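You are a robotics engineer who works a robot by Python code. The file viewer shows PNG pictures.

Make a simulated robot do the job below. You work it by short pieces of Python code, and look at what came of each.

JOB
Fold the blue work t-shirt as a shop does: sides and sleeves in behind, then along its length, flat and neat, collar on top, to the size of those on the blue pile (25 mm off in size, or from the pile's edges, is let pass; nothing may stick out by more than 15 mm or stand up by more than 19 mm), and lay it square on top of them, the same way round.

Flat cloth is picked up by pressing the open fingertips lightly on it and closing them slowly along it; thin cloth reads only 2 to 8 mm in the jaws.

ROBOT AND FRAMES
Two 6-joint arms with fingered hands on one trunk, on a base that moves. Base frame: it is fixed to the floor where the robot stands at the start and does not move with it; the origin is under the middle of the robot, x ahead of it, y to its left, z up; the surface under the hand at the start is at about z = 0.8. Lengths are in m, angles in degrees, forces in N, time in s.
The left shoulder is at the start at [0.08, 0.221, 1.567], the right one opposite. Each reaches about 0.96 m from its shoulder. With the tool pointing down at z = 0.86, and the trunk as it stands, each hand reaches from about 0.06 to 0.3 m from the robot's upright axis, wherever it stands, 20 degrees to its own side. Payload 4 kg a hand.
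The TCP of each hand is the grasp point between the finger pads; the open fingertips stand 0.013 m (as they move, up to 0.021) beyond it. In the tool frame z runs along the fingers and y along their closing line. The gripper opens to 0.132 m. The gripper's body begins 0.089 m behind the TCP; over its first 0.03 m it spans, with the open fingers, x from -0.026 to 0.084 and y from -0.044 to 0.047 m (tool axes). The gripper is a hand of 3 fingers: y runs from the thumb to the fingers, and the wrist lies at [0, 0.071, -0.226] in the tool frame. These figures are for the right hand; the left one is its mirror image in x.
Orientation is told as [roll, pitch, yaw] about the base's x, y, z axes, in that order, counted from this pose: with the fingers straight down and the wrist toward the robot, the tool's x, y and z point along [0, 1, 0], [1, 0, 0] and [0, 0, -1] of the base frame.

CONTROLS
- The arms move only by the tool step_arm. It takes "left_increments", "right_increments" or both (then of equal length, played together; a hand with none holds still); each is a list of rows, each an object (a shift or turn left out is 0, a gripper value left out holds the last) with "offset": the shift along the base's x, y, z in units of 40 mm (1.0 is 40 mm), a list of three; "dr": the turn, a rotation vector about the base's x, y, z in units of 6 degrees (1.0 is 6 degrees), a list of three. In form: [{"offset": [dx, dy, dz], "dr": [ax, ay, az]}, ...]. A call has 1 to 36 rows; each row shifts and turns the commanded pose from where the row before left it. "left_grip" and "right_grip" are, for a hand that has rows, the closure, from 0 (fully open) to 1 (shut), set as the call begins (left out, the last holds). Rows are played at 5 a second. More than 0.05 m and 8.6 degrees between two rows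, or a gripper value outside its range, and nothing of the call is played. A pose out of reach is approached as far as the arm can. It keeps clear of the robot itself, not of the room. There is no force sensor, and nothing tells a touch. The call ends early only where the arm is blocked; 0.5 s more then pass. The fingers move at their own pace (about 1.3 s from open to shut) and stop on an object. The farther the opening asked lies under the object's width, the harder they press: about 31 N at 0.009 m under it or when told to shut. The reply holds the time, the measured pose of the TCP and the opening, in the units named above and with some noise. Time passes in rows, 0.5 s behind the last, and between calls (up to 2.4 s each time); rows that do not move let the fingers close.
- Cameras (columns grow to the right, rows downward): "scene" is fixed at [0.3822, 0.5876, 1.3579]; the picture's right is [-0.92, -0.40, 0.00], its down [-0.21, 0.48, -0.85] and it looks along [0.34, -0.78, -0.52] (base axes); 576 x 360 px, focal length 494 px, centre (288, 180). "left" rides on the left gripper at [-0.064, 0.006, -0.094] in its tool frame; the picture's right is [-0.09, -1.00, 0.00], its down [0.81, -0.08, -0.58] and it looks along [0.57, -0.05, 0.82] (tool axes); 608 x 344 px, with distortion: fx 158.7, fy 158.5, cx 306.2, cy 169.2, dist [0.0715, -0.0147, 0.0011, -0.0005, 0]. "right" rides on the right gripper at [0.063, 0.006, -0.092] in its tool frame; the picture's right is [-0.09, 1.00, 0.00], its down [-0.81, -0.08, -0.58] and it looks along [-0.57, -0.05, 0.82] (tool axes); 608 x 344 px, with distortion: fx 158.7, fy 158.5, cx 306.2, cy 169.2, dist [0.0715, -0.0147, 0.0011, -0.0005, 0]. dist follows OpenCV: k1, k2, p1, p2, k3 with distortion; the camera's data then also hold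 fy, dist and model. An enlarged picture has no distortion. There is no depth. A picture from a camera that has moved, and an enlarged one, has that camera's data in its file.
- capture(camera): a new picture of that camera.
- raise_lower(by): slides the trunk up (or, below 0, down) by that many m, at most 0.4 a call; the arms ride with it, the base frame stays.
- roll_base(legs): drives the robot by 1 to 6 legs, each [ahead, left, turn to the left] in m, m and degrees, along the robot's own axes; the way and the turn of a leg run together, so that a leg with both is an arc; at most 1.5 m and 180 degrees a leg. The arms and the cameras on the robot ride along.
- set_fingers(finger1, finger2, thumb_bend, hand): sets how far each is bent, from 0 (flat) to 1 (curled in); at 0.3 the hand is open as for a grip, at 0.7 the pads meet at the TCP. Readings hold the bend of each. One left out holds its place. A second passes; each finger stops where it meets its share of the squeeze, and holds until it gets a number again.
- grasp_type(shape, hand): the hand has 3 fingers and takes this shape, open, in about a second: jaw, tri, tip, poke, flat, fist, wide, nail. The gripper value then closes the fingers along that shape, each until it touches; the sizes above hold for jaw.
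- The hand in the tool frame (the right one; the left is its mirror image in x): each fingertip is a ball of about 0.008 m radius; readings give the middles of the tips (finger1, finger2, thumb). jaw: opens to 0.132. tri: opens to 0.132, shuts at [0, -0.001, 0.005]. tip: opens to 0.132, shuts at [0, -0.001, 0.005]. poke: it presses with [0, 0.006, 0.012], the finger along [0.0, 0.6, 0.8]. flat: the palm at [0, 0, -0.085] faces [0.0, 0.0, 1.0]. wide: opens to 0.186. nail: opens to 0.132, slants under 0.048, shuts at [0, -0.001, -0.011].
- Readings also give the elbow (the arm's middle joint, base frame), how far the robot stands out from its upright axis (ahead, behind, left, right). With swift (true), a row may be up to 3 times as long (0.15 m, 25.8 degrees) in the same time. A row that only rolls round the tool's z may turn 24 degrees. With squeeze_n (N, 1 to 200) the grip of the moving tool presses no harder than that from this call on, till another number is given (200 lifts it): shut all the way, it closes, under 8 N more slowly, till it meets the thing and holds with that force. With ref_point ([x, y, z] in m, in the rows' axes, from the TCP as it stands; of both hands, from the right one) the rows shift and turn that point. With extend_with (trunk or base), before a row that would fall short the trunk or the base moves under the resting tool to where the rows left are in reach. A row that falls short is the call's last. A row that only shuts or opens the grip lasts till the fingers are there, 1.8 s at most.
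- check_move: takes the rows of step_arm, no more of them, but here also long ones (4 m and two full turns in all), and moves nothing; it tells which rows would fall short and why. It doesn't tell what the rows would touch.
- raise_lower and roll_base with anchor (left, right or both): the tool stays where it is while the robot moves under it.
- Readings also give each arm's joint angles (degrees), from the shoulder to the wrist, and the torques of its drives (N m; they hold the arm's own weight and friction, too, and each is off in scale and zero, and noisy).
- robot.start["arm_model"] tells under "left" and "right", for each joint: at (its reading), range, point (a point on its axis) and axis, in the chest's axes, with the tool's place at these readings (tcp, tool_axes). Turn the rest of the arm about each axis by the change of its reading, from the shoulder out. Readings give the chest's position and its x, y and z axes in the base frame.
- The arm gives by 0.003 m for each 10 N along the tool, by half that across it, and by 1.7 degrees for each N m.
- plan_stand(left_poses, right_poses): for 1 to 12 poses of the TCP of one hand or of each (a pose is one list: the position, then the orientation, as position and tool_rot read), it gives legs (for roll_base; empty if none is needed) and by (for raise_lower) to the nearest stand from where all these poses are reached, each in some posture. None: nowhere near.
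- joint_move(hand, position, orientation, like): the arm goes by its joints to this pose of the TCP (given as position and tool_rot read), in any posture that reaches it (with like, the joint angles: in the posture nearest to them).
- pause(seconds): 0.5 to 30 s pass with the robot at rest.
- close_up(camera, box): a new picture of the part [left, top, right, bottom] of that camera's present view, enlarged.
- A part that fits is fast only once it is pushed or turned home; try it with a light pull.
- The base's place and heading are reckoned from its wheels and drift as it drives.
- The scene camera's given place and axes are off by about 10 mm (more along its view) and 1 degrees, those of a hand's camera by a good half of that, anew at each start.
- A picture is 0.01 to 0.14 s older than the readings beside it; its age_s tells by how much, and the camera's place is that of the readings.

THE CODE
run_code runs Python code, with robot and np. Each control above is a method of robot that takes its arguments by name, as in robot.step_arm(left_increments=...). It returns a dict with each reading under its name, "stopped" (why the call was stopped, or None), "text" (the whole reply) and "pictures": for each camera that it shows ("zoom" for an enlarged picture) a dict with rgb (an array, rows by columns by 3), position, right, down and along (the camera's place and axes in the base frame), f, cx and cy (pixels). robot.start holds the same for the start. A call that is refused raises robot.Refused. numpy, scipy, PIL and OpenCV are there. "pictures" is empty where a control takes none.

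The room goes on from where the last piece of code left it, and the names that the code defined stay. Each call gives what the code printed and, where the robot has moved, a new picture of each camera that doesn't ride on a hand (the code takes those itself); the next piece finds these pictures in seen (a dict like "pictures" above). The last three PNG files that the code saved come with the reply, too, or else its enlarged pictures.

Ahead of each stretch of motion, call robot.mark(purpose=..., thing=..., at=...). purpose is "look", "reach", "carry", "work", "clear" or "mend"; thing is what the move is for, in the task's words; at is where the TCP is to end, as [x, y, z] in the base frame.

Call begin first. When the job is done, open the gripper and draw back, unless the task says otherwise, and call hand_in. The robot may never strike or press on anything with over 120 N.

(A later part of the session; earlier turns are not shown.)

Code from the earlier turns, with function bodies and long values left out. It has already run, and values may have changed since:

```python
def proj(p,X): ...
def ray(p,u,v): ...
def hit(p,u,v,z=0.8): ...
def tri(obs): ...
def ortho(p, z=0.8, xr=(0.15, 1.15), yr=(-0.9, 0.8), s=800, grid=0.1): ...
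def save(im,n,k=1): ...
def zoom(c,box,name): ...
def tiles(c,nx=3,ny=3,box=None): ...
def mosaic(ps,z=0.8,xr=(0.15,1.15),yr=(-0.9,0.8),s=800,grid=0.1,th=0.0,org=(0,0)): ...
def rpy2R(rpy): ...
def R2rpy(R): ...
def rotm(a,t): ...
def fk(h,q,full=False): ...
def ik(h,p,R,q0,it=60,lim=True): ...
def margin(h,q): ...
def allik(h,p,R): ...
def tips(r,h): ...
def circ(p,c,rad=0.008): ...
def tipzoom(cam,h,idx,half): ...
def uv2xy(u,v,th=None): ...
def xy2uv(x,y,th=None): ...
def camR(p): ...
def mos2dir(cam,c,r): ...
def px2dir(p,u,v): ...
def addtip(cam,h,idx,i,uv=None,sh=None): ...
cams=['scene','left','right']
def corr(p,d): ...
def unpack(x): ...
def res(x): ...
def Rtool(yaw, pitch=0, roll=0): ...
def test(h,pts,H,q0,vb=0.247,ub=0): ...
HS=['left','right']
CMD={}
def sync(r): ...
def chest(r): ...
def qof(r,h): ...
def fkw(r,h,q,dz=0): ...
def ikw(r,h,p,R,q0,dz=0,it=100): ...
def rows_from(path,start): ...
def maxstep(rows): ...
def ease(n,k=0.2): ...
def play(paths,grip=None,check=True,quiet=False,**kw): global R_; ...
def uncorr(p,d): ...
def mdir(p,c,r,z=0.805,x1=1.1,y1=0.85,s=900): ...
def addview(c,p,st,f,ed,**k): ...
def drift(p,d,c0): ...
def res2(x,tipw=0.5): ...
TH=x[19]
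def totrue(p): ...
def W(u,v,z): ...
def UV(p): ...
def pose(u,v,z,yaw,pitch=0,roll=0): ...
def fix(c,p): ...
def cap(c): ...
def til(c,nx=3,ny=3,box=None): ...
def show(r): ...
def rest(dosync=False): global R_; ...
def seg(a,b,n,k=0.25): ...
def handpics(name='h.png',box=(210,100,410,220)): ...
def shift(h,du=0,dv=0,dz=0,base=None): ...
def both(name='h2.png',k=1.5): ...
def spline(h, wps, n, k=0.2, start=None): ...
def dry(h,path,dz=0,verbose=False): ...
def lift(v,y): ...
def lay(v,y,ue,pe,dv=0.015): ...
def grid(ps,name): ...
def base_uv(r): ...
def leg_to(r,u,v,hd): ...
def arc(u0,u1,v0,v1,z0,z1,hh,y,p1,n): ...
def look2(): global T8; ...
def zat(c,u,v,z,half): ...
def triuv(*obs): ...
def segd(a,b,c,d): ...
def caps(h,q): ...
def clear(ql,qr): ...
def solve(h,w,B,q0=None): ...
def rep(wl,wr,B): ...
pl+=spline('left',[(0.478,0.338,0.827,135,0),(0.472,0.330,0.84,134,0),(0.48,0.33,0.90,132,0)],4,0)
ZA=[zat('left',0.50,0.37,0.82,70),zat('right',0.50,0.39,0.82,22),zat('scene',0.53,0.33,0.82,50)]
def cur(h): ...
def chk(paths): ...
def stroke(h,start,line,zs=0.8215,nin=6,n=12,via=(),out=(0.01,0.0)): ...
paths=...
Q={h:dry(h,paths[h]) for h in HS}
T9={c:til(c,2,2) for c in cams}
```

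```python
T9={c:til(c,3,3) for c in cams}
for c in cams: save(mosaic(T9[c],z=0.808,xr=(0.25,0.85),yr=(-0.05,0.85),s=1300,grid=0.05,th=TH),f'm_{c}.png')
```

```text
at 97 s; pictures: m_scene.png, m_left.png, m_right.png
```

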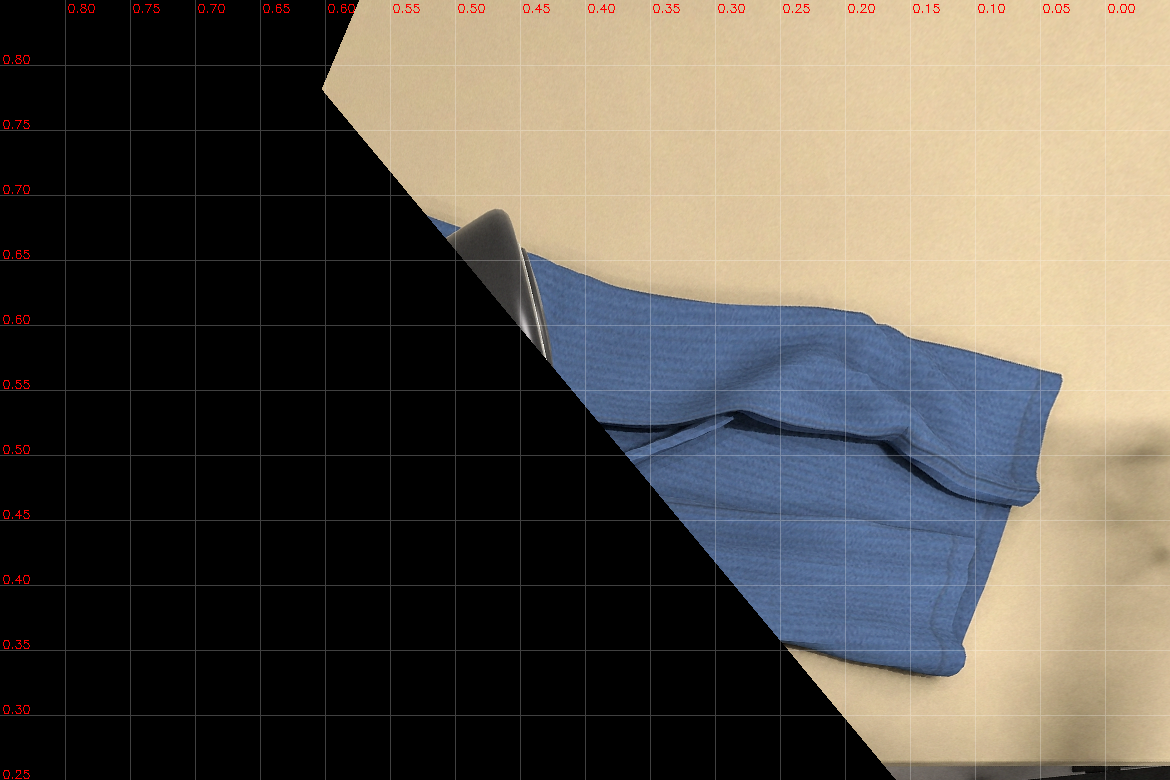

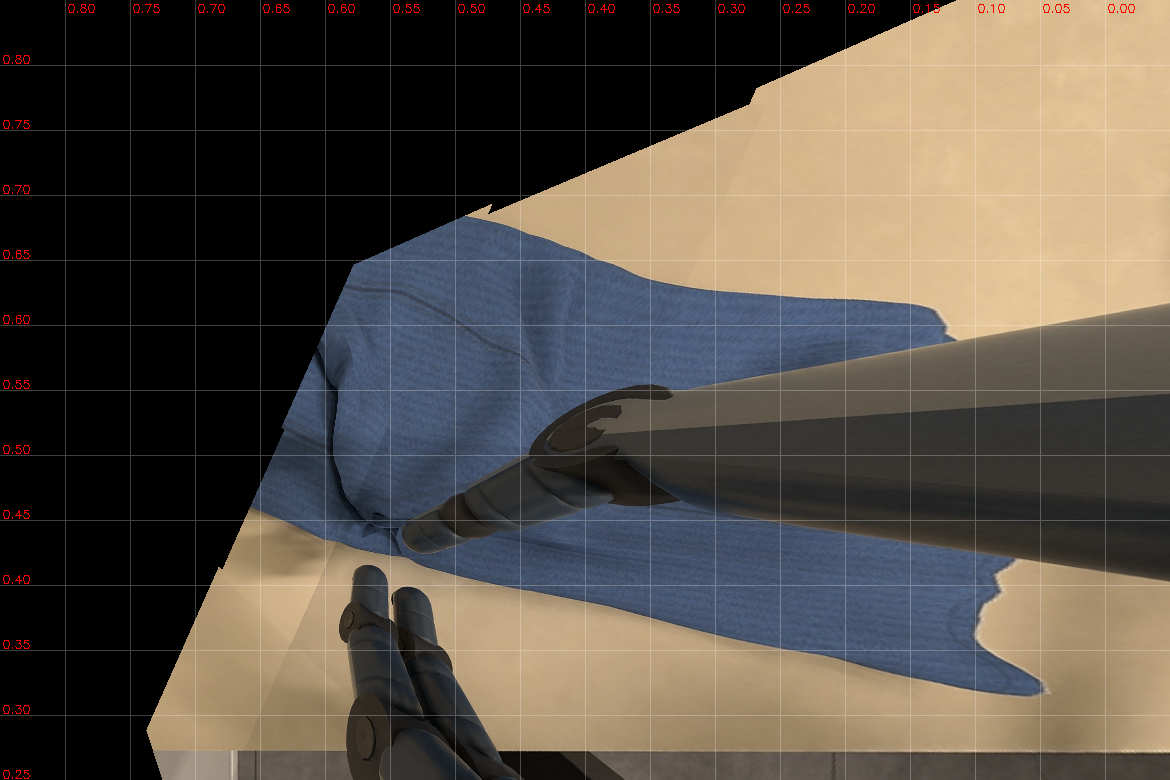

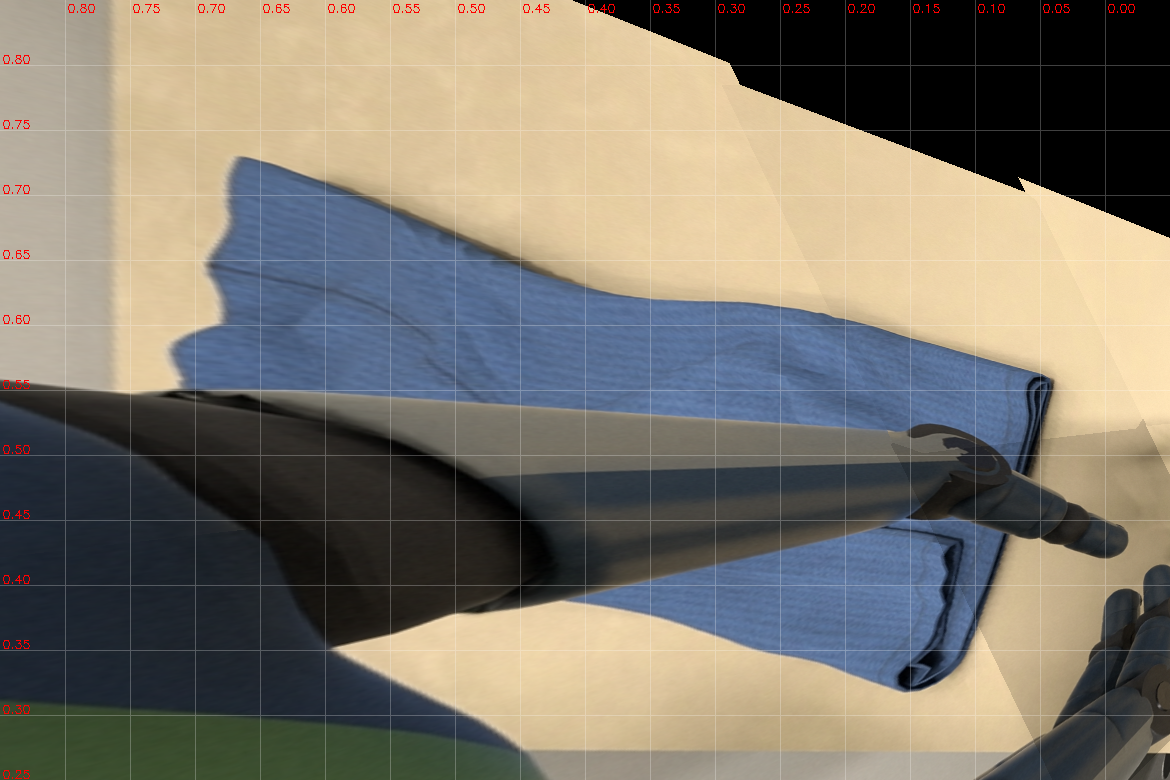

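```python
ZA=[zat('right',0.44,0.08,0.81,55),zat('right',0.58,0.60,0.81,30),zat('left',0.45,0.56,0.82,35),zat('scene',0.50,0.22,0.82,75)]
grid(ZA,'z.png')
```

```text
at 97 s; pictures: z.png
```

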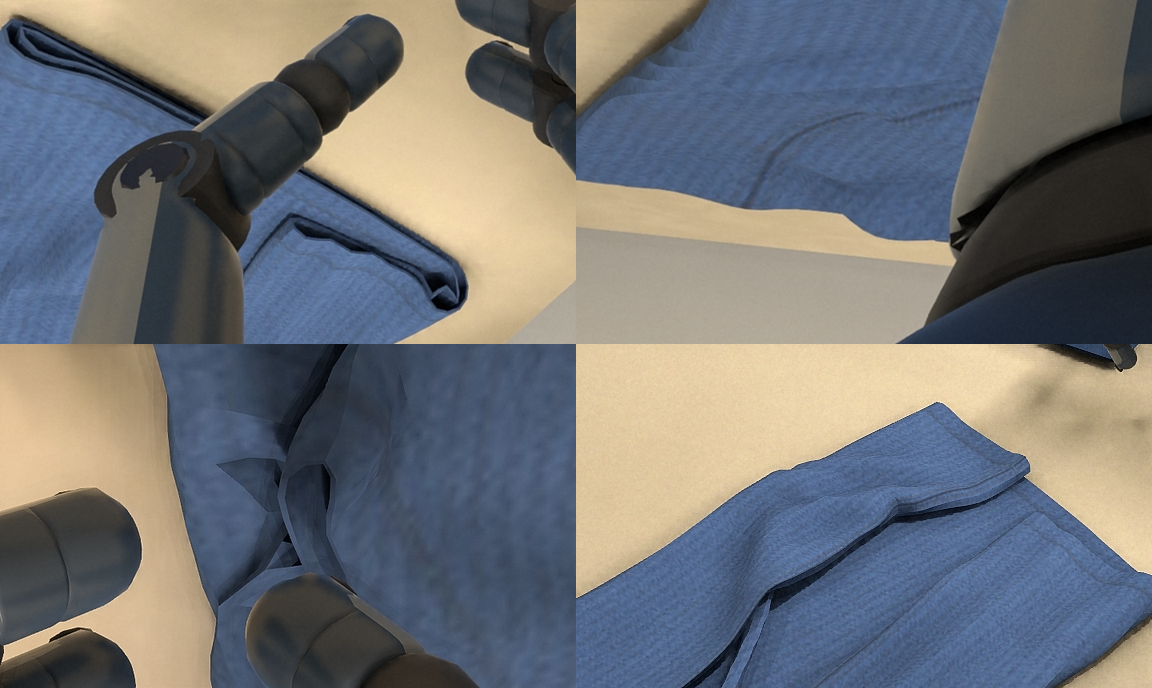

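```python
ZB=[zat('left',0.44,0.565,0.815,18),zat('left',0.44,0.565,0.815,70),zat('scene',0.52,0.33,0.82,32),zat('right',0.34,0.13,0.81,16)]
grid(ZB,'z.png')
print('hem far',triuv((ZA[0],13,17),(ZA[3],361,58)))
print('flapA corner',triuv((ZA[0],293,213),(ZA[3],458,168)))
print('hem near',triuv((ZA[0],466,298),(ZA[3],570,231)))
for px in [(13,17),(200,112),(305,168),(455,257)]: print(xy2uv(*hit(ZA[0],*px,0.803)[:2]))
```

```text
hem far (array([0.558, 0.039, 0.811]), array([0.001, 0.001]))
flapA corner (array([0.435, 0.105, 0.811]), array([0.001, 0.001]))
hem near (array([0.339, 0.121, 0.822]), array([0.007, 0.007]))
[0.562 0.047]
[0.489 0.065]
[0.437 0.08 ]
[0.341 0.114]
at 97 s; pictures: z.png
```

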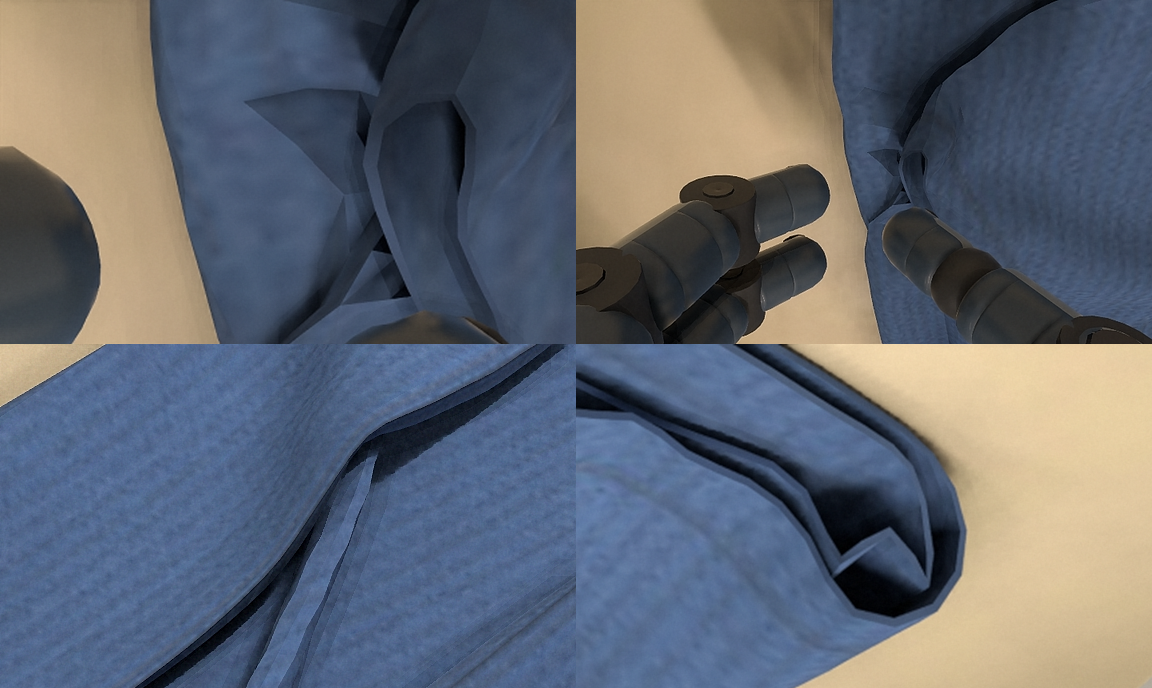

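```python
print('grasp')
for B in [(0.06,0.0,25,1.37),(0.05,0.0,20,1.37),(0.05,-0.03,20,1.40),(0.05,0.02,15,1.40)]:
    rep((0.385,0.135,0.817,90,0,0),(0.537,0.082,0.817,248,0,0),B)
    rep((0.50,-0.06,1.03,108,0,15),(0.66,-0.06,1.03,266,0,15),B)
    rep((0.50,0.20,1.10,108,0,0),(0.66,0.20,1.10,266,0,0),B)
    B2=(B[0],B[1]+0.2,B[2],B[3])
    rep((0.50,0.51,0.84,108,0,-20),(0.66,0.51,0.84,266,0,-20),B2)
    rep((0.48,0.19,0.82,103,0,0),(0.68,0.19,0.82,257,0,0),B2)
    print()
```

```text
grasp
(0.06, 0.0, 25, 1.37) L [-30.  -5. 110.  40. -99. 103.] 0.0 R [ -8.  -6. 111.  23. -72. 144.] 0.0 clr 0.031 elb [0.08 0.22] [ 0.07 -0.22]
(0.06, 0.0, 25, 1.37) L [ -58.   33.   96.   13. -106.  146.] 0.0 R [  28.   18.  114.   62. -113.  129.] 0.0 clr -0.012 elb [0.2  0.02] [ 0.21 -0.29]
(0.06, 0.0, 25, 1.37) L [ -20.   30.  116.   49. -115.  140.] 0.058 R [ -10.   39.   99.   32. -107.  146.] 0.0 clr 0.011 elb [0.28 0.14] [ 0.33 -0.18]
(0.06, 0.2, 25, 1.37) L [   1.   17.   81.   60. -105.   97.] 0.0 R [-24.  52.  29.  12. -65. 138.] 0.0 clr 0.029 elb [0.22 0.22] [ 0.37 -0.09]
(0.06, 0.2, 25, 1.37) L [-47.  12.  90.  32. -78. 126.] 0.0 R [ 14.  10.  92.  36. -85. 117.] 0.0 clr 0.029 elb [0.16 0.13] [ 0.18 -0.25]

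(0.05, 0.0, 20, 1.37) L [-25.  -6. 111.  40. -98. 103.] 0.0 R [-12.  -2. 106.  23. -72. 144.] 0.0 clr 0.031 elb [0.07 0.22] [ 0.1  -0.22]
(0.05, 0.0, 20, 1.37) L [ -54.   32.   98.   13. -107.  147.] 0.0 R [  21.   21.  110.   61. -111.  128.] 0.0 clr -0.009 elb [0.21 0.03] [ 0.24 -0.28]
(0.05, 0.0, 20, 1.37) L [ -15.   29.  118.   50. -115.  141.] 0.063 R [ -14.   42.   92.   31. -104.  144.] 0.0 clr 0.01 elb [0.28 0.16] [ 0.35 -0.15]
(0.05, 0.2, 20, 1.37) L [   7.   15.   83.   60. -106.   98.] 0.0 R [-28.  52.  31.  12. -66. 138.] 0.017 clr 0.024 elb [0.21 0.24] [ 0.36 -0.07]
(0.05, 0.2, 20, 1.37) L [-43.  11.  92.  32. -79. 126.] 0.0 R [  8.  15.  87.  36. -83. 117.] 0.0 clr 0.034 elb [0.16 0.15] [ 0.21 -0.24]

(0.05, -0.03, 20, 1.4) L [-20.  -7. 107.  41. -98.  96.] 0.0 R [-16.   0.  99.  22. -66. 145.] 0.0 clr 0.031 elb [0.07 0.22] [ 0.11 -0.21]
(0.05, -0.03, 20, 1.4) L [ -51.   28.  100.   14. -105.  144.] 0.0 R [  17.   19.  107.   58. -106.  125.] 0.0 clr -0.002 elb [0.21 0.06] [ 0.23 -0.27]
(0.05, -0.03, 20, 1.4) L [ -12.   26.  117.   49. -115.  135.] 0.054 R [-17.  41.  87.  30. -99. 143.] 0.0 clr 0.012 elb [0.27 0.18] [ 0.34 -0.14]
(0.05, 0.17, 20, 1.4) L [  10.   18.   74.   59. -105.   91.] 0.0 R [-29.  50.  32.  11. -64. 140.] 0.048 clr 0.029 elb [0.22 0.25] [ 0.35 -0.07]
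(0.05, 0.17, 20, 1.4) L [-39.   9.  89.  34. -77. 121.] 0.0 R [  4.  16.  80.  35. -77. 117.] 0.0 clr 0.051 elb [0.15 0.16] [ 0.21 -0.23]

(0.05, 0.02, 15, 1.4) L [-24.  -9. 109.  40. -92. 103.] 0.0 R [-15.  -1. 100.  25. -68. 139.] 0.0 clr 0.031 elb [0.05 0.23] [ 0.11 -0.21]
(0.05, 0.02, 15, 1.4) L [ -52.   29.   98.   12. -103.  148.] 0.0 R [  17.   21.  104.   60. -108.  122.] 0.0 clr -0.014 elb [0.21 0.05] [ 0.24 -0.27]
(0.05, 0.02, 15, 1.4) L [ -13.   23.  122.   47. -115.  140.] 0.045 R [ -18.   40.   89.   32. -101.  141.] 0.0 clr 0.015 elb [0.25 0.18] [ 0.33 -0.14]
(0.05, 0.22, 15, 1.4) L [  11.   11.   84.   60. -103.   95.] 0.0 R [-31.  50.  30.  12. -64. 137.] 0.035 clr 0.025 elb [0.18 0.24] [ 0.34 -0.06]
(0.05, 0.22, 15, 1.4) L [-41.   9.  89.  31. -73. 127.] 0.0 R [  4.  17.  78.  37. -79. 112.] 0.0 clr 0.041 elb [0.15 0.16] [ 0.22 -0.23]
at 97 s; pictures: none, as the robot has not moved
```

```python
for B in [(0.06,-0.05,22,1.487),(0.08,-0.05,25,1.487)]:
    rep((0.389,0.135,0.816,90,0,2),(0.540,0.089,0.816,248,0,0),B)
    rep((0.49,-0.06,1.03,108,0,15),(0.65,-0.06,1.03,266,0,15),B)
    rep((0.49,0.0,1.06,108,0,0),(0.65,0.0,1.06,266,0,0),B)
    B2=(B[0],B[1]+0.36,B[2],B[3])
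    rep((0.49,0.36,1.06,108,0,0),(0.65,0.36,1.06,266,0,0),B2)
    rep((0.49,0.51,0.84,108,0,-20),(0.65,0.51,0.84,266,0,-20),B2)
    rep((0.49,0.54,0.83,108,0,0),(0.65,0.54,0.83,266,0,0),B2)
    rep((0.47,0.19,0.82,103,0,0),(0.67,0.19,0.82,257,0,0),B2)
    print()
```

```text
(0.06, -0.05, 22, 1.487) L [-20.  -6.  91.  38. -88.  86.] 0.0 R [-18.   2.  83.  23. -51. 143.] 0.0 clr 0.024 elb [0.08 0.22] [ 0.12 -0.21]
(0.06, -0.05, 22, 1.487) L [-52.  19.  98.  14. -95. 140.] 0.0 R [ 17.  10. 104.  55. -98. 116.] 0.0 clr 0.009 elb [0.17 0.1 ] [ 0.17 -0.25]
(0.06, -0.05, 22, 1.487) L [-38.  14. 109.  33. -97. 136.] 0.0 R [   2.   17.  105.   37. -101.  128.] 0.0 clr 0.022 elb [0.18 0.14] [ 0.22 -0.23]
(0.06, 0.31, 22, 1.487) L [-38.  14. 109.  33. -97. 136.] 0.0 R [   2.   17.  105.   37. -101.  128.] 0.0 clr 0.022 elb [0.18 0.14] [ 0.22 -0.23]
(0.06, 0.31, 22, 1.487) L [ -8.   9.  71.  60. -86.  89.] 0.0 R [-20.  38.  34.  15. -58. 129.] 0.0 clr 0.029 elb [0.17 0.21] [ 0.32 -0.13]
(0.06, 0.31, 22, 1.487) L [-13.   7.  79.  40. -81.  95.] 0.0 R [-16.  31.  44.  37. -52. 114.] 0.0 clr 0.029 elb [0.16 0.2 ] [ 0.29 -0.16]
(0.06, 0.31, 22, 1.487) L [-57.  20.  59.  33. -52. 124.] 0.0 R [ 24.  10.  73.  40. -78.  94.] 0.0 clr 0.004 elb [0.16 0.08] [ 0.17 -0.26]

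(0.08, -0.05, 25, 1.487) L [-23.  -7.  92.  38. -88.  85.] 0.0 R [-17.  -2.  87.  22. -50. 145.] 0.0 clr 0.024 elb [0.07 0.22] [ 0.1  -0.21]
(0.08, -0.05, 25, 1.487) L [-55.  18.  99.  14. -95. 141.] 0.0 R [ 21.   6. 110.  55. -99. 117.] 0.0 clr 0.006 elb [0.16 0.1 ] [ 0.15 -0.25]
(0.08, -0.05, 25, 1.487) L [-41.  13. 111.  33. -97. 136.] 0.0 R [   5.   13.  111.   37. -102.  129.] 0.0 clr 0.021 elb [0.17 0.14] [ 0.19 -0.23]
(0.08, 0.31, 25, 1.487) L [-41.  13. 111.  33. -97. 136.] 0.0 R [   5.   13.  111.   37. -102.  129.] 0.0 clr 0.021 elb [0.17 0.14] [ 0.19 -0.23]
(0.08, 0.31, 25, 1.487) L [-10.   8.  73.  59. -87.  89.] 0.0 R [-18.  30.  48.  14. -64. 132.] 0.0 clr 0.029 elb [0.16 0.2 ] [ 0.29 -0.15]
(0.08, 0.31, 25, 1.487) L [-16.   6.  80.  40. -81.  95.] 0.0 R [-14.  24.  55.  35. -55. 119.] 0.0 clr 0.029 elb [0.15 0.2 ] [ 0.26 -0.17]
(0.08, 0.31, 25, 1.487) L [-61.  19.  61.  32. -53. 125.] 0.0 R [ 28.   5.  79.  40. -80.  94.] 0.0 clr -0.002 elb [0.15 0.08] [ 0.14 -0.25]
at 97 s; pictures: none, as the robot has not moved
```

```python
robot.mark(purpose='mend',thing='hem of the blue work t-shirt',at=W(0.389,0.135,0.816).tolist())
R_=robot.raise_lower(by=0.21);print(R_['stopped'])
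leg=leg_to(R_,0.07,-0.075,23);print(leg)
R_=robot.roll_base(legs=[leg]);print(R_['stopped'],base_uv(R_))
rest(True)
T10={c:til(c,3,3) for c in cams}
for c in cams: save(mosaic(T10[c],z=0.806,xr=(0.2,1.06),yr=(-0.55,0.85),s=950,grid=0.05,th=TH),f'm_{c}.png')
```

```text
None
[-0.05894836998744881, -0.26134781443871724, 22.053857515717354]
None [ 0.07  -0.066 23.046]
t 102.9 stopped None base [0.0436, -0.0899, 6.0] chest [0.0447, -0.0901, 1.4864]
left uvz [0.2563, 0.42, 1.0753] cmd [0.2563, 0.42, 1.0753] rot [0.0, 0.1, 156.9] w 0.0143 bend [0.65, 0.65, 0.66] q [40.6, -5.3, 0.0, 135.5, 39.7, -108.8, 130.7] tq [0.09, 9.4, -0.22, 5.33, 0.47, 0.31, -0.24]
right uvz [0.4886, -0.1588, 1.0759] cmd [0.4886, -0.1588, 1.0759] rot [0.0, 0.0, -142.8] w 0.015 bend [0.66, 0.66, 0.65] q [17.4, -16.9, 0.0, 145.8, 29.2, -98.6, 143.9] tq [-1.23, -0.37, -1.92, 3.94, 0.42, 0.66, 0.07]
at 103 s; pictures: scene, m_scene.png, m_left.png, m_right.png
```

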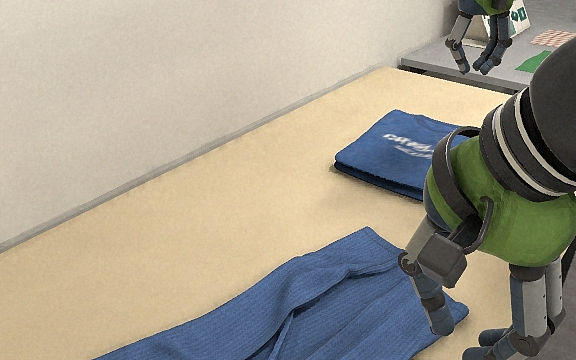

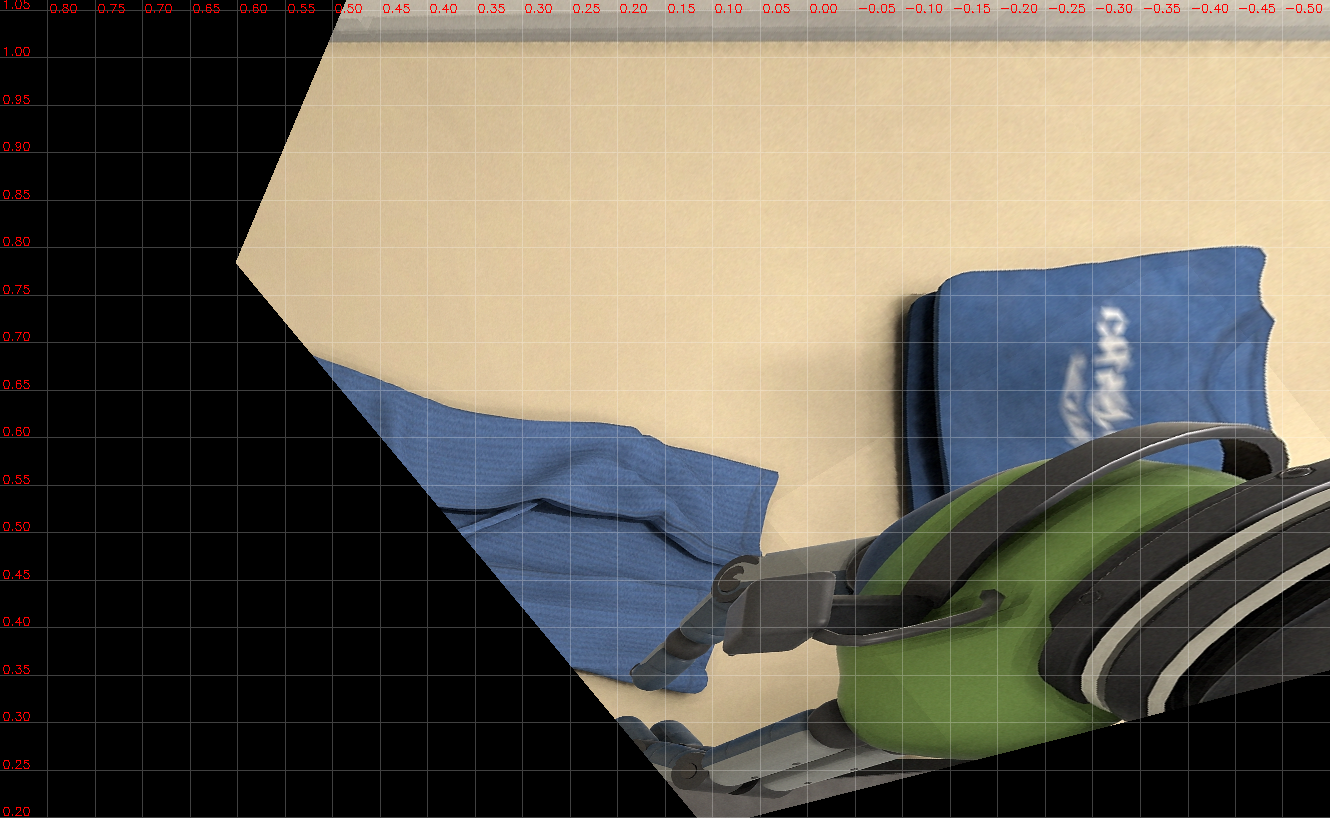

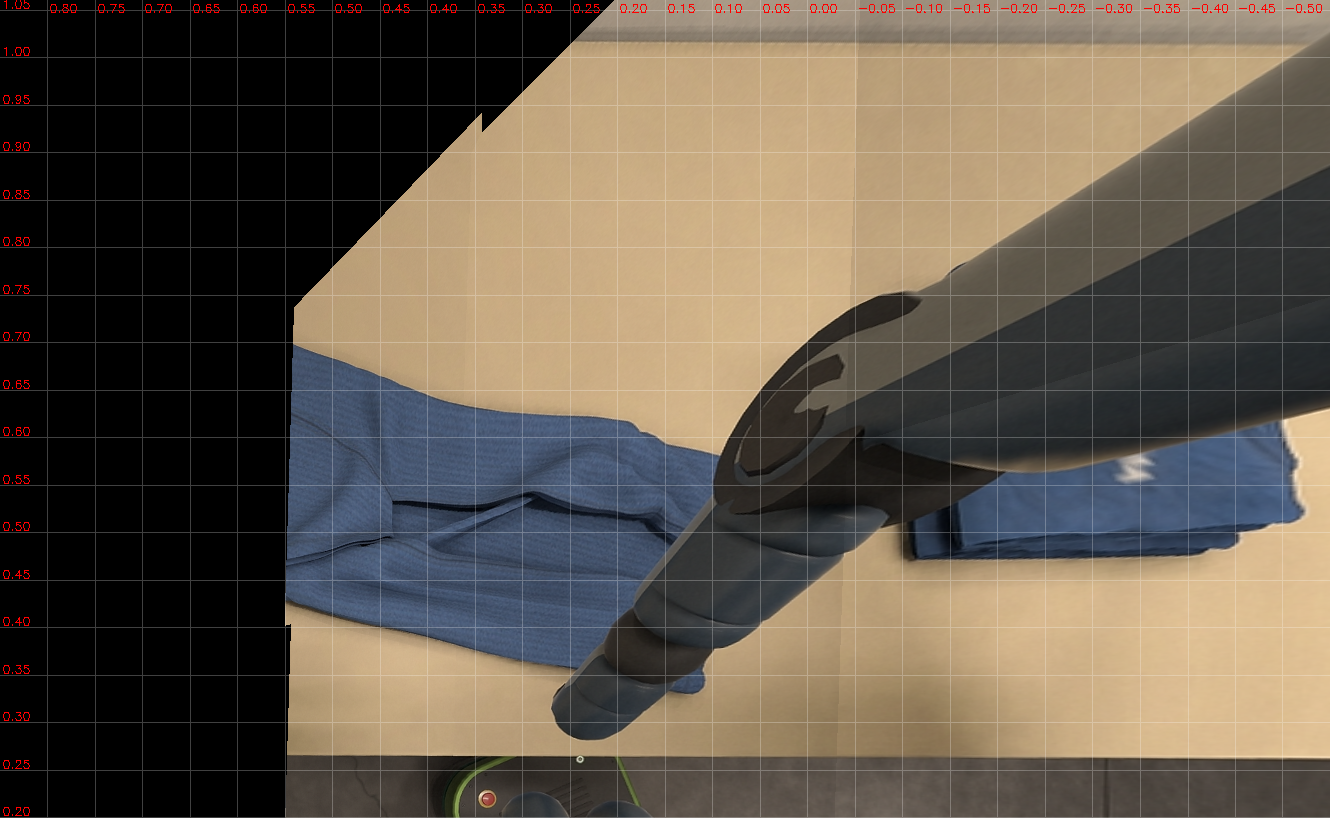

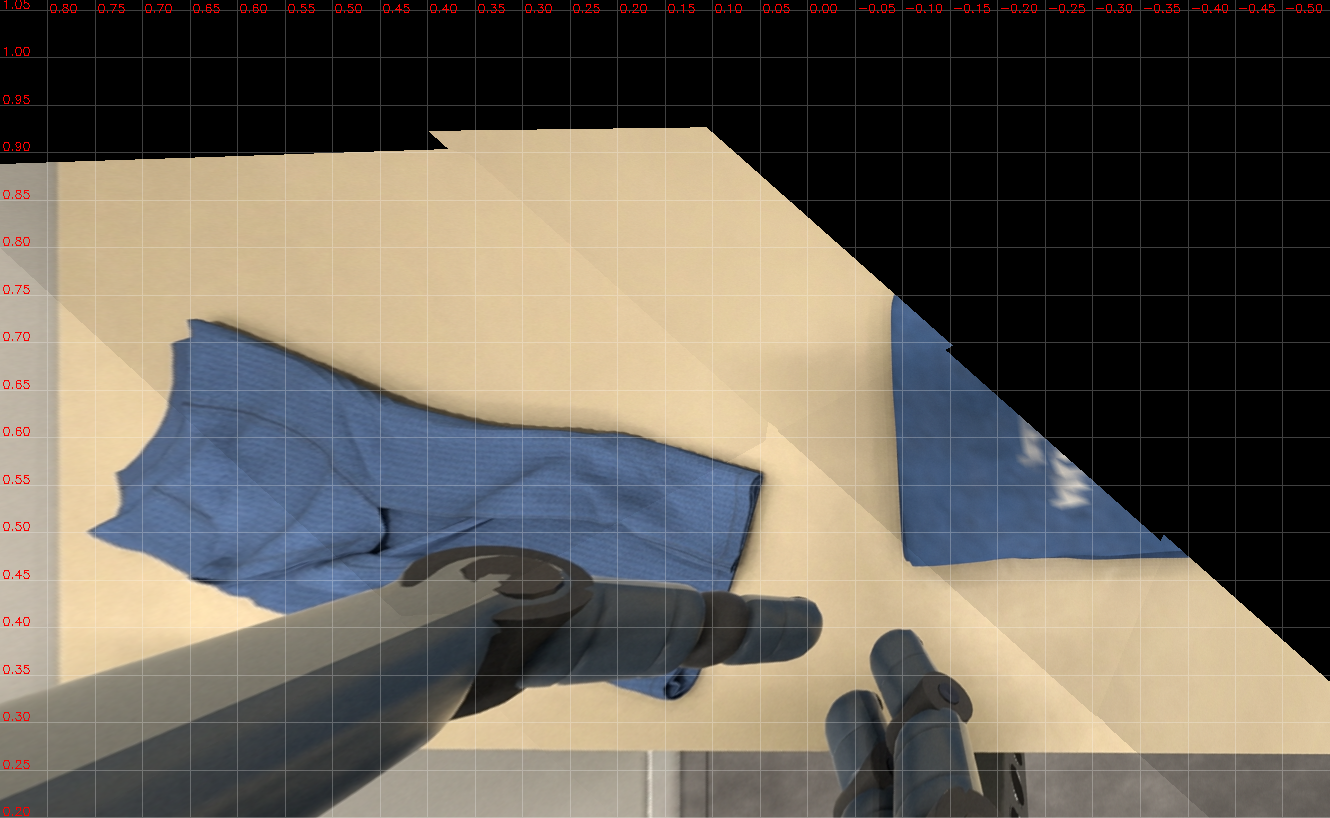

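```python
def jpath(h,goal,n,k=0.2,seed=None):
    q0=qof(R_,h);q1,e=ikw(R_,h,*goal,q0 if seed is None else seed,it=200)
    assert e<1e-3,(h,q1,e)
    off=CMD[h][0]-fkw(R_,h,q0)[0];pa=[]
    for s in ease(n,k):
        p,R=fkw(R_,h,q0+(q1-q0)*s);pa.append((p+off*(1-s),R))
    pa[-1]=goal;return pa
paths={'left':jpath('left',pose(0.389,0.137,0.875,90,0,2),15,seed=[-20,-6,91,38,-88,86]),'right':jpath('right',pose(0.540,0.091,0.875,248),15,seed=[-18,2,83,23,-51,143])}
Q={h:dry(h,paths[h]) for h in HS};print(min(clear(a,b) for a,b in zip(Q['left'],Q['right'])))
play(paths,grip=0.64)
T11={c:til(c,2,2,(100,0,520,330)) for c in HS}
save(np.hstack([mosaic(T11[c],z=0.806,xr=(0.28,0.64),yr=(-0.03,0.27),s=2000,grid=0.02,th=TH) for c in HS]),'m.png')
both(k=2);
```

```text
left min [ -17.   -7.  102.   38. -108.   89.] max [ 39.  -5. 134.  39. -98. 130.] end [-17.  -7. 102.  38. -98.  89.] step 4.8 (np.float64(0.0343), np.float64(7.01))
right min [-20. -16.  93.  19. -98. 144.] max [ 17.   1. 144.  29. -58. 150.] end [-20.   1.  93.  19. -58. 150.] step 4.4 (np.float64(0.0281), np.float64(1.43))
0.024474927276755057
t 106.4 stopped None base [0.0436, -0.0898, 6.0] chest [0.0457, -0.0901, 1.4864]
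left uvz [0.389, 0.1369, 0.8752] cmd [0.389, 0.137, 0.875] rot [0.1, -2.1, 73.1] w 0.0469 bend [0.56, 0.56, 0.56] q [-17.8, -7.5, 0.0, 102.9, 38.1, -97.4, 89.2] tq [0.35, 9.25, 0.03, 5.82, 0.69, 0.13, -0.23]
right uvz [0.5404, 0.0909, 0.8745] cmd [0.54, 0.091, 0.875] rot [0.1, -0.1, -129.1] w 0.0473 bend [0.56, 0.56, 0.56] q [-19.9, 0.7, 0.0, 93.9, 18.3, -58.6, 150.6] tq [-1.13, 4.75, -1.8, 4.69, 0.41, 0.64, 0.03]
at 106 s; pictures: scene, m.png, h2.png
```

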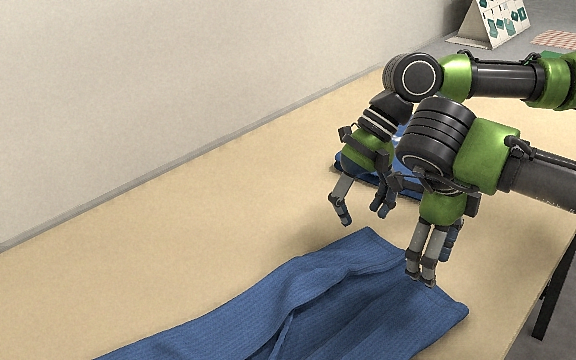

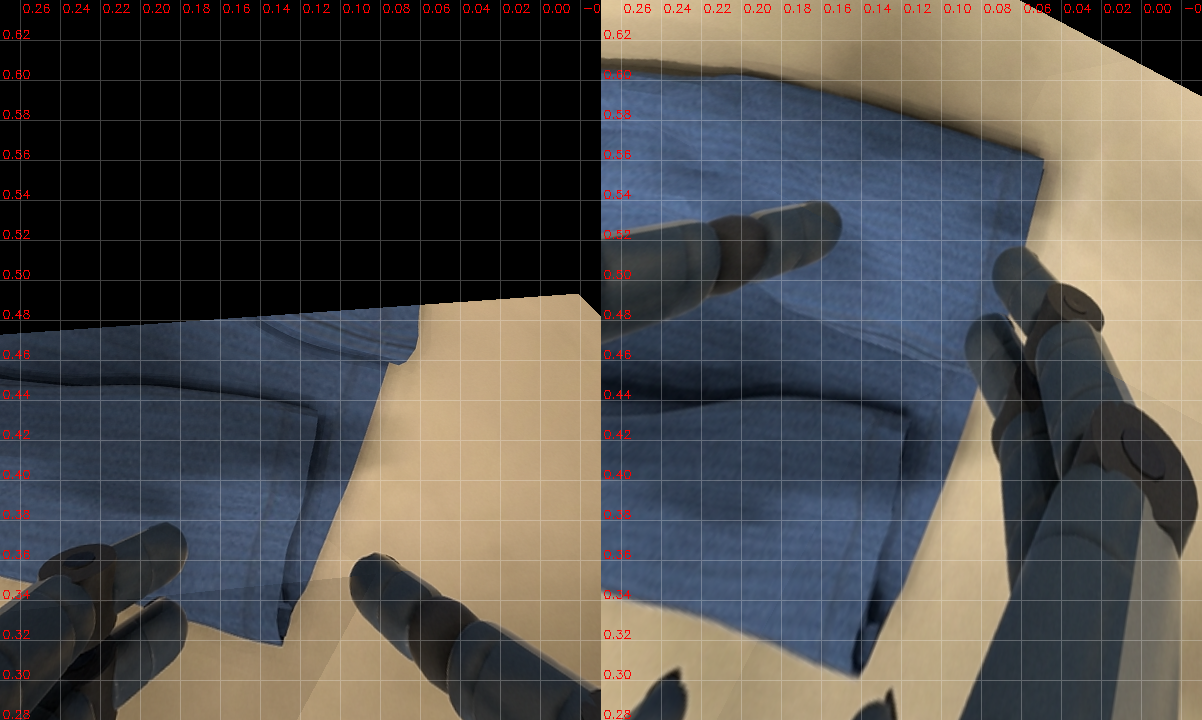

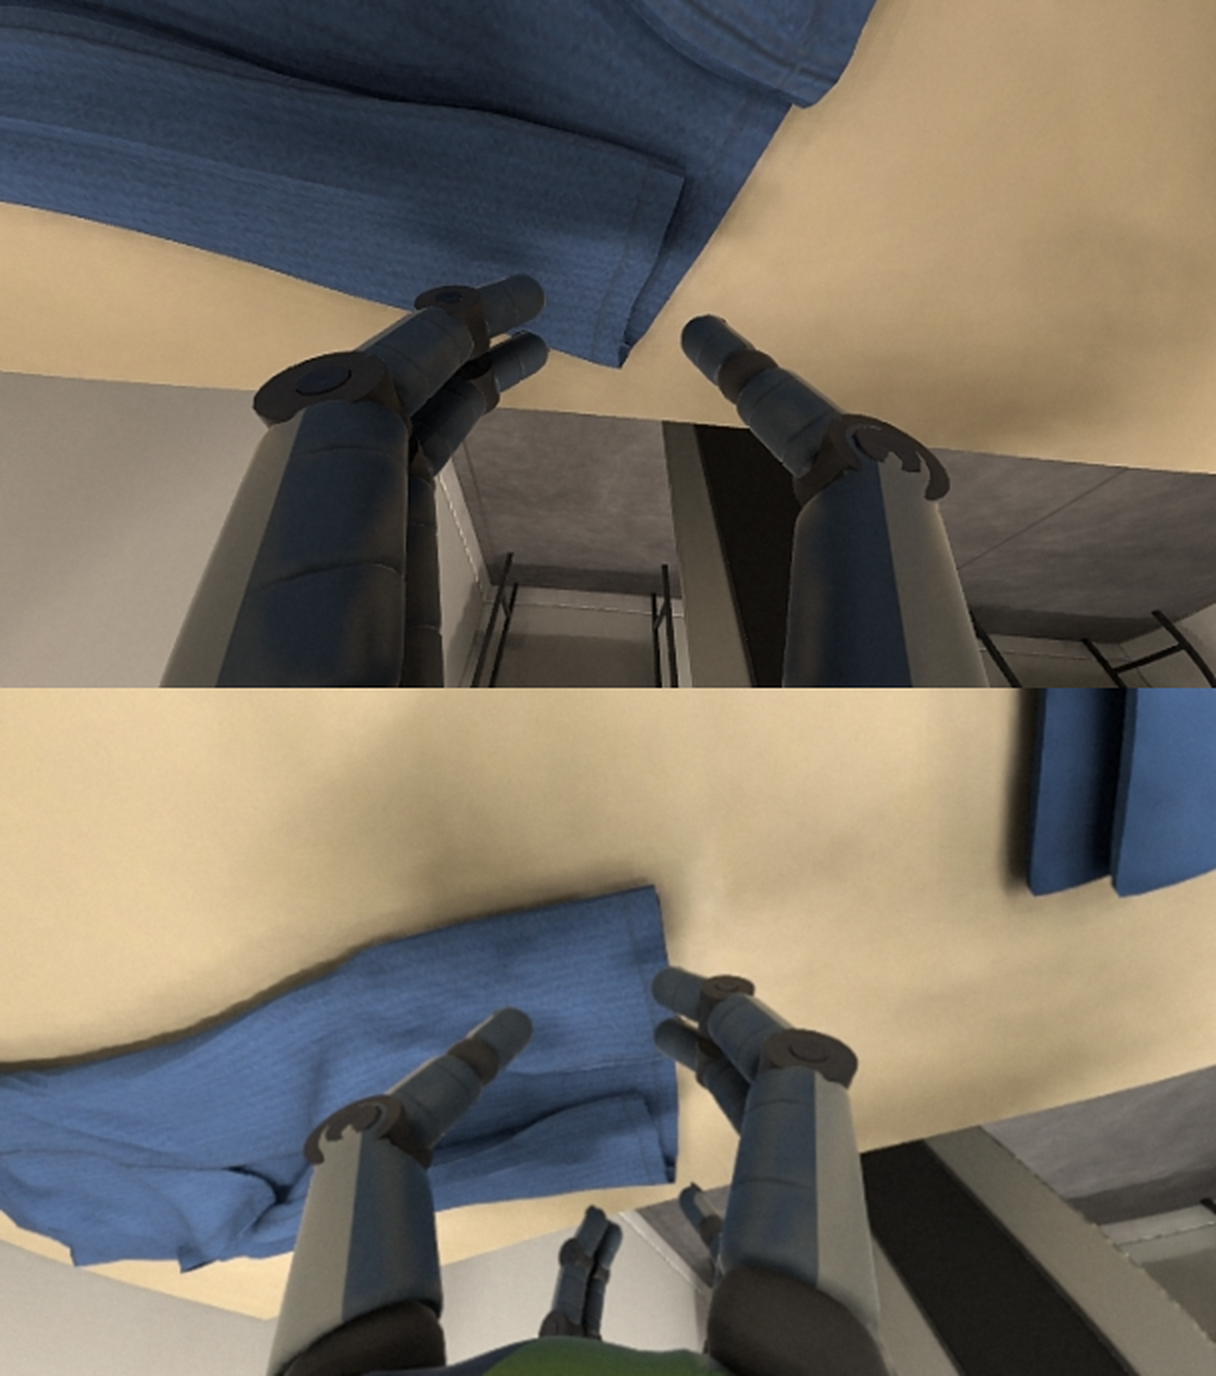

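```python
G={'left':(0.386,0.141,90,2),'right':(0.540,0.093,248,0)}
for h in HS:
    u,v,y,ro=G[h];a=pose(u,v,0.828,y,0,ro);b=pose(u,v,0.8158,y,0,ro)
    paths[h]=seg(CMD[h],a,3,0)+seg(a,b,3,0)
play(paths)
hp0=handpics('h0.png',(230,100,390,190))
play({h:[shift(h)]*5 for h in HS},grip=1.0,check=False,squeeze_n=7)
handpics('h.png',(210,70,410,190));
zoom('scene',[330,200,490,330],'zs');
```

```text
t 108.0 stopped None base [0.0436, -0.0898, 6.0] chest [0.0444, -0.0902, 1.4867]
left uvz [0.3858, 0.1404, 0.8179] cmd [0.386, 0.141, 0.8158] rot [0.0, -2.1, 73.1] w 0.0471 bend [0.56, 0.56, 0.56] q [-17.1, -7.0, 0.0, 92.7, 37.7, -90.2, 82.7] tq [0.52, 8.49, 0.01, 4.57, 0.54, 0.1, -0.24]
right uvz [0.5402, 0.093, 0.8184] cmd [0.54, 0.093, 0.8158] rot [0.1, -0.1, -129.1] w 0.048 bend [0.56, 0.55, 0.56] q [-20.1, 2.0, 0.0, 82.8, 20.5, -49.4, 146.9] tq [-1.34, 3.44, -1.93, 2.8, 0.19, 0.67, 0.04]
t 109.6 stopped None base [0.0437, -0.0898, 6.0] chest [0.0444, -0.09, 1.4865]
left uvz [0.3863, 0.1414, 0.8178] cmd [0.386, 0.141, 0.8158] rot [-0.1, -2.2, 73.2] w 0.0108 bend [0.65, 0.65, 0.68] q [-17.0, -6.9, 0.0, 92.7, 37.6, -90.1, 82.6] tq [-0.39, 5.5, 0.02, 4.06, 0.53, -0.05, -0.15]
right uvz [0.5409, 0.094, 0.8185] cmd [0.54, 0.093, 0.8158] rot [0.1, 0.1, -129.1] w 0.0172 bend [0.63, 0.64, 0.66] q [-20.1, 2.1, 0.0, 82.7, 20.7, -49.2, 146.8] tq [-0.96, 2.13, -1.97, 2.53, 0.02, 0.19, -0.01]
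zs (360, 576, 3) {'position': array([0.382, 0.588, 1.358]), 'right': array([-0.916, -0.4  ,  0.   ]), 'down': array([-0.208,  0.475, -0.855]), 'along': array([ 0.342, -0.783, -0.519]), 'f': 1369.5, 'cx': -49.8, 'cy': -55.4, 'age_s': 0.091}
at 111 s; pictures: scene, h0.png, h.png, zs.png
```

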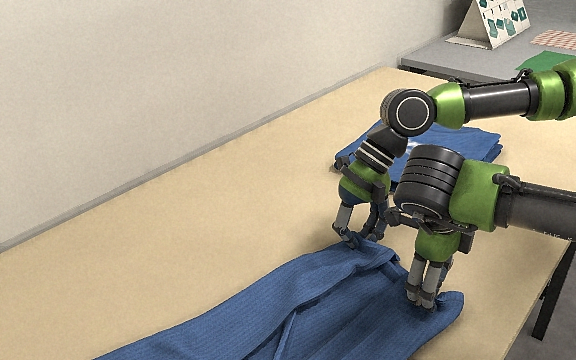

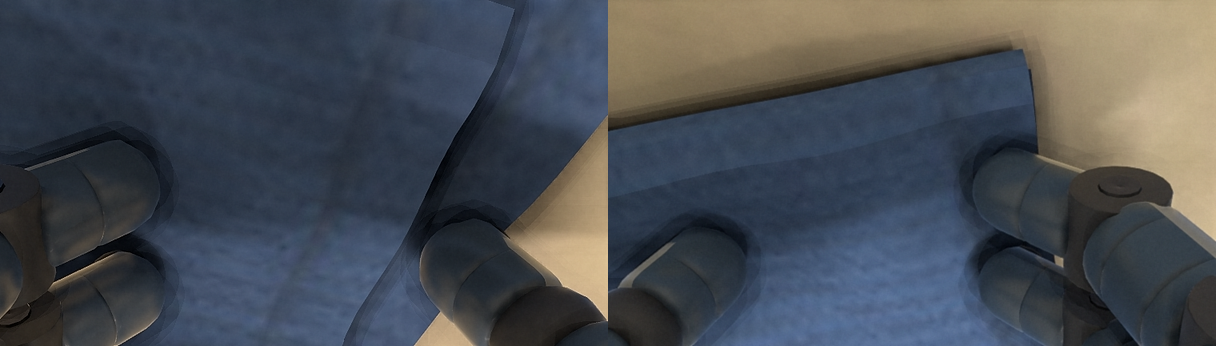

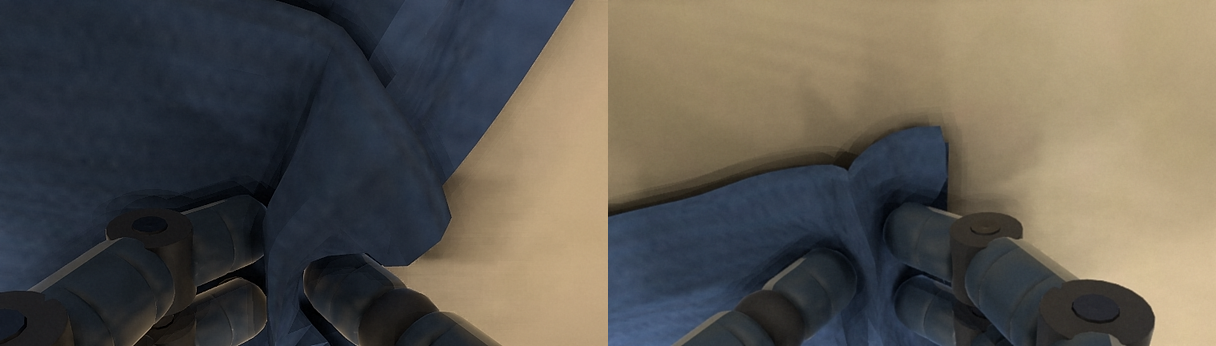

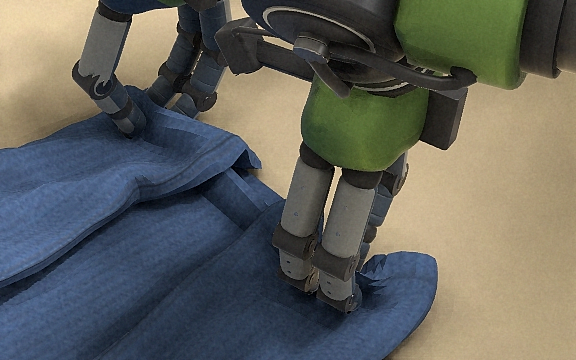

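```python
play({h:[shift(h)]*3 for h in HS},grip=1.0,check=False,squeeze_n=22)
paths={'left':seg(CMD['left'],pose(0.392,0.118,0.885,92,0,6),5),'right':seg(CMD['right'],pose(0.549,0.074,0.885,250,0,5),5)}
play(paths)
both(k=2);zoom('scene',[290,160,510,330],'zs');
```

```text
t 111.4 stopped None base [0.0436, -0.0898, 6.0] chest [0.0442, -0.0902, 1.4864]
left uvz [0.3862, 0.1413, 0.8183] cmd [0.386, 0.141, 0.8158] rot [-0.1, -2.3, 73.2] w 0.0 bend [0.67, 0.68, 0.7] q [-17.0, -7.0, 0.0, 92.8, 37.5, -90.2, 82.7] tq [-0.41, 5.9, 0.14, 3.61, 0.67, 0.04, -0.17]
right uvz [0.5402, 0.0934, 0.8183] cmd [0.54, 0.093, 0.8158] rot [0.1, 0.0, -129.1] w 0.0049 bend [0.7, 0.69, 0.68] q [-20.1, 2.0, 0.0, 82.8, 20.6, -49.3, 146.8] tq [-1.25, 3.18, -1.93, 2.6, 0.18, 0.47, 0.07]
t 113.3 stopped None base [0.0436, -0.0898, 6.0] chest [0.0457, -0.0902, 1.4864]
left uvz [0.3918, 0.1183, 0.8852] cmd [0.392, 0.118, 0.885] rot [-0.3, -5.8, 75.1] w 0.0 bend [0.67, 0.68, 0.7] q [-23.6, -7.8, 0.0, 105.4, 34.2, -94.6, 96.1] tq [0.08, 8.44, -0.02, 6.41, 0.5, 0.14, -0.2]
right uvz [0.5489, 0.0737, 0.8848] cmd [0.549, 0.074, 0.885] rot [-1.6, 4.4, -127.2] w 0.0047 bend [0.7, 0.69, 0.68] q [-14.6, -1.7, 0.0, 97.2, 27.0, -59.2, 142.1] tq [-0.88, 3.98, -1.9, 4.94, 0.31, 0.67, 0.07]
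zs (360, 576, 3) {'position': array([0.382, 0.588, 1.358]), 'right': array([-0.916, -0.4  ,  0.   ]), 'down': array([-0.208,  0.475, -0.855]), 'along': array([ 0.342, -0.783, -0.519]), 'f': 1047.3, 'cx': 50.8, 'cy': 42.4, 'age_s': 0.107}
at 114 s; pictures: scene, h2.png, zs.png
```

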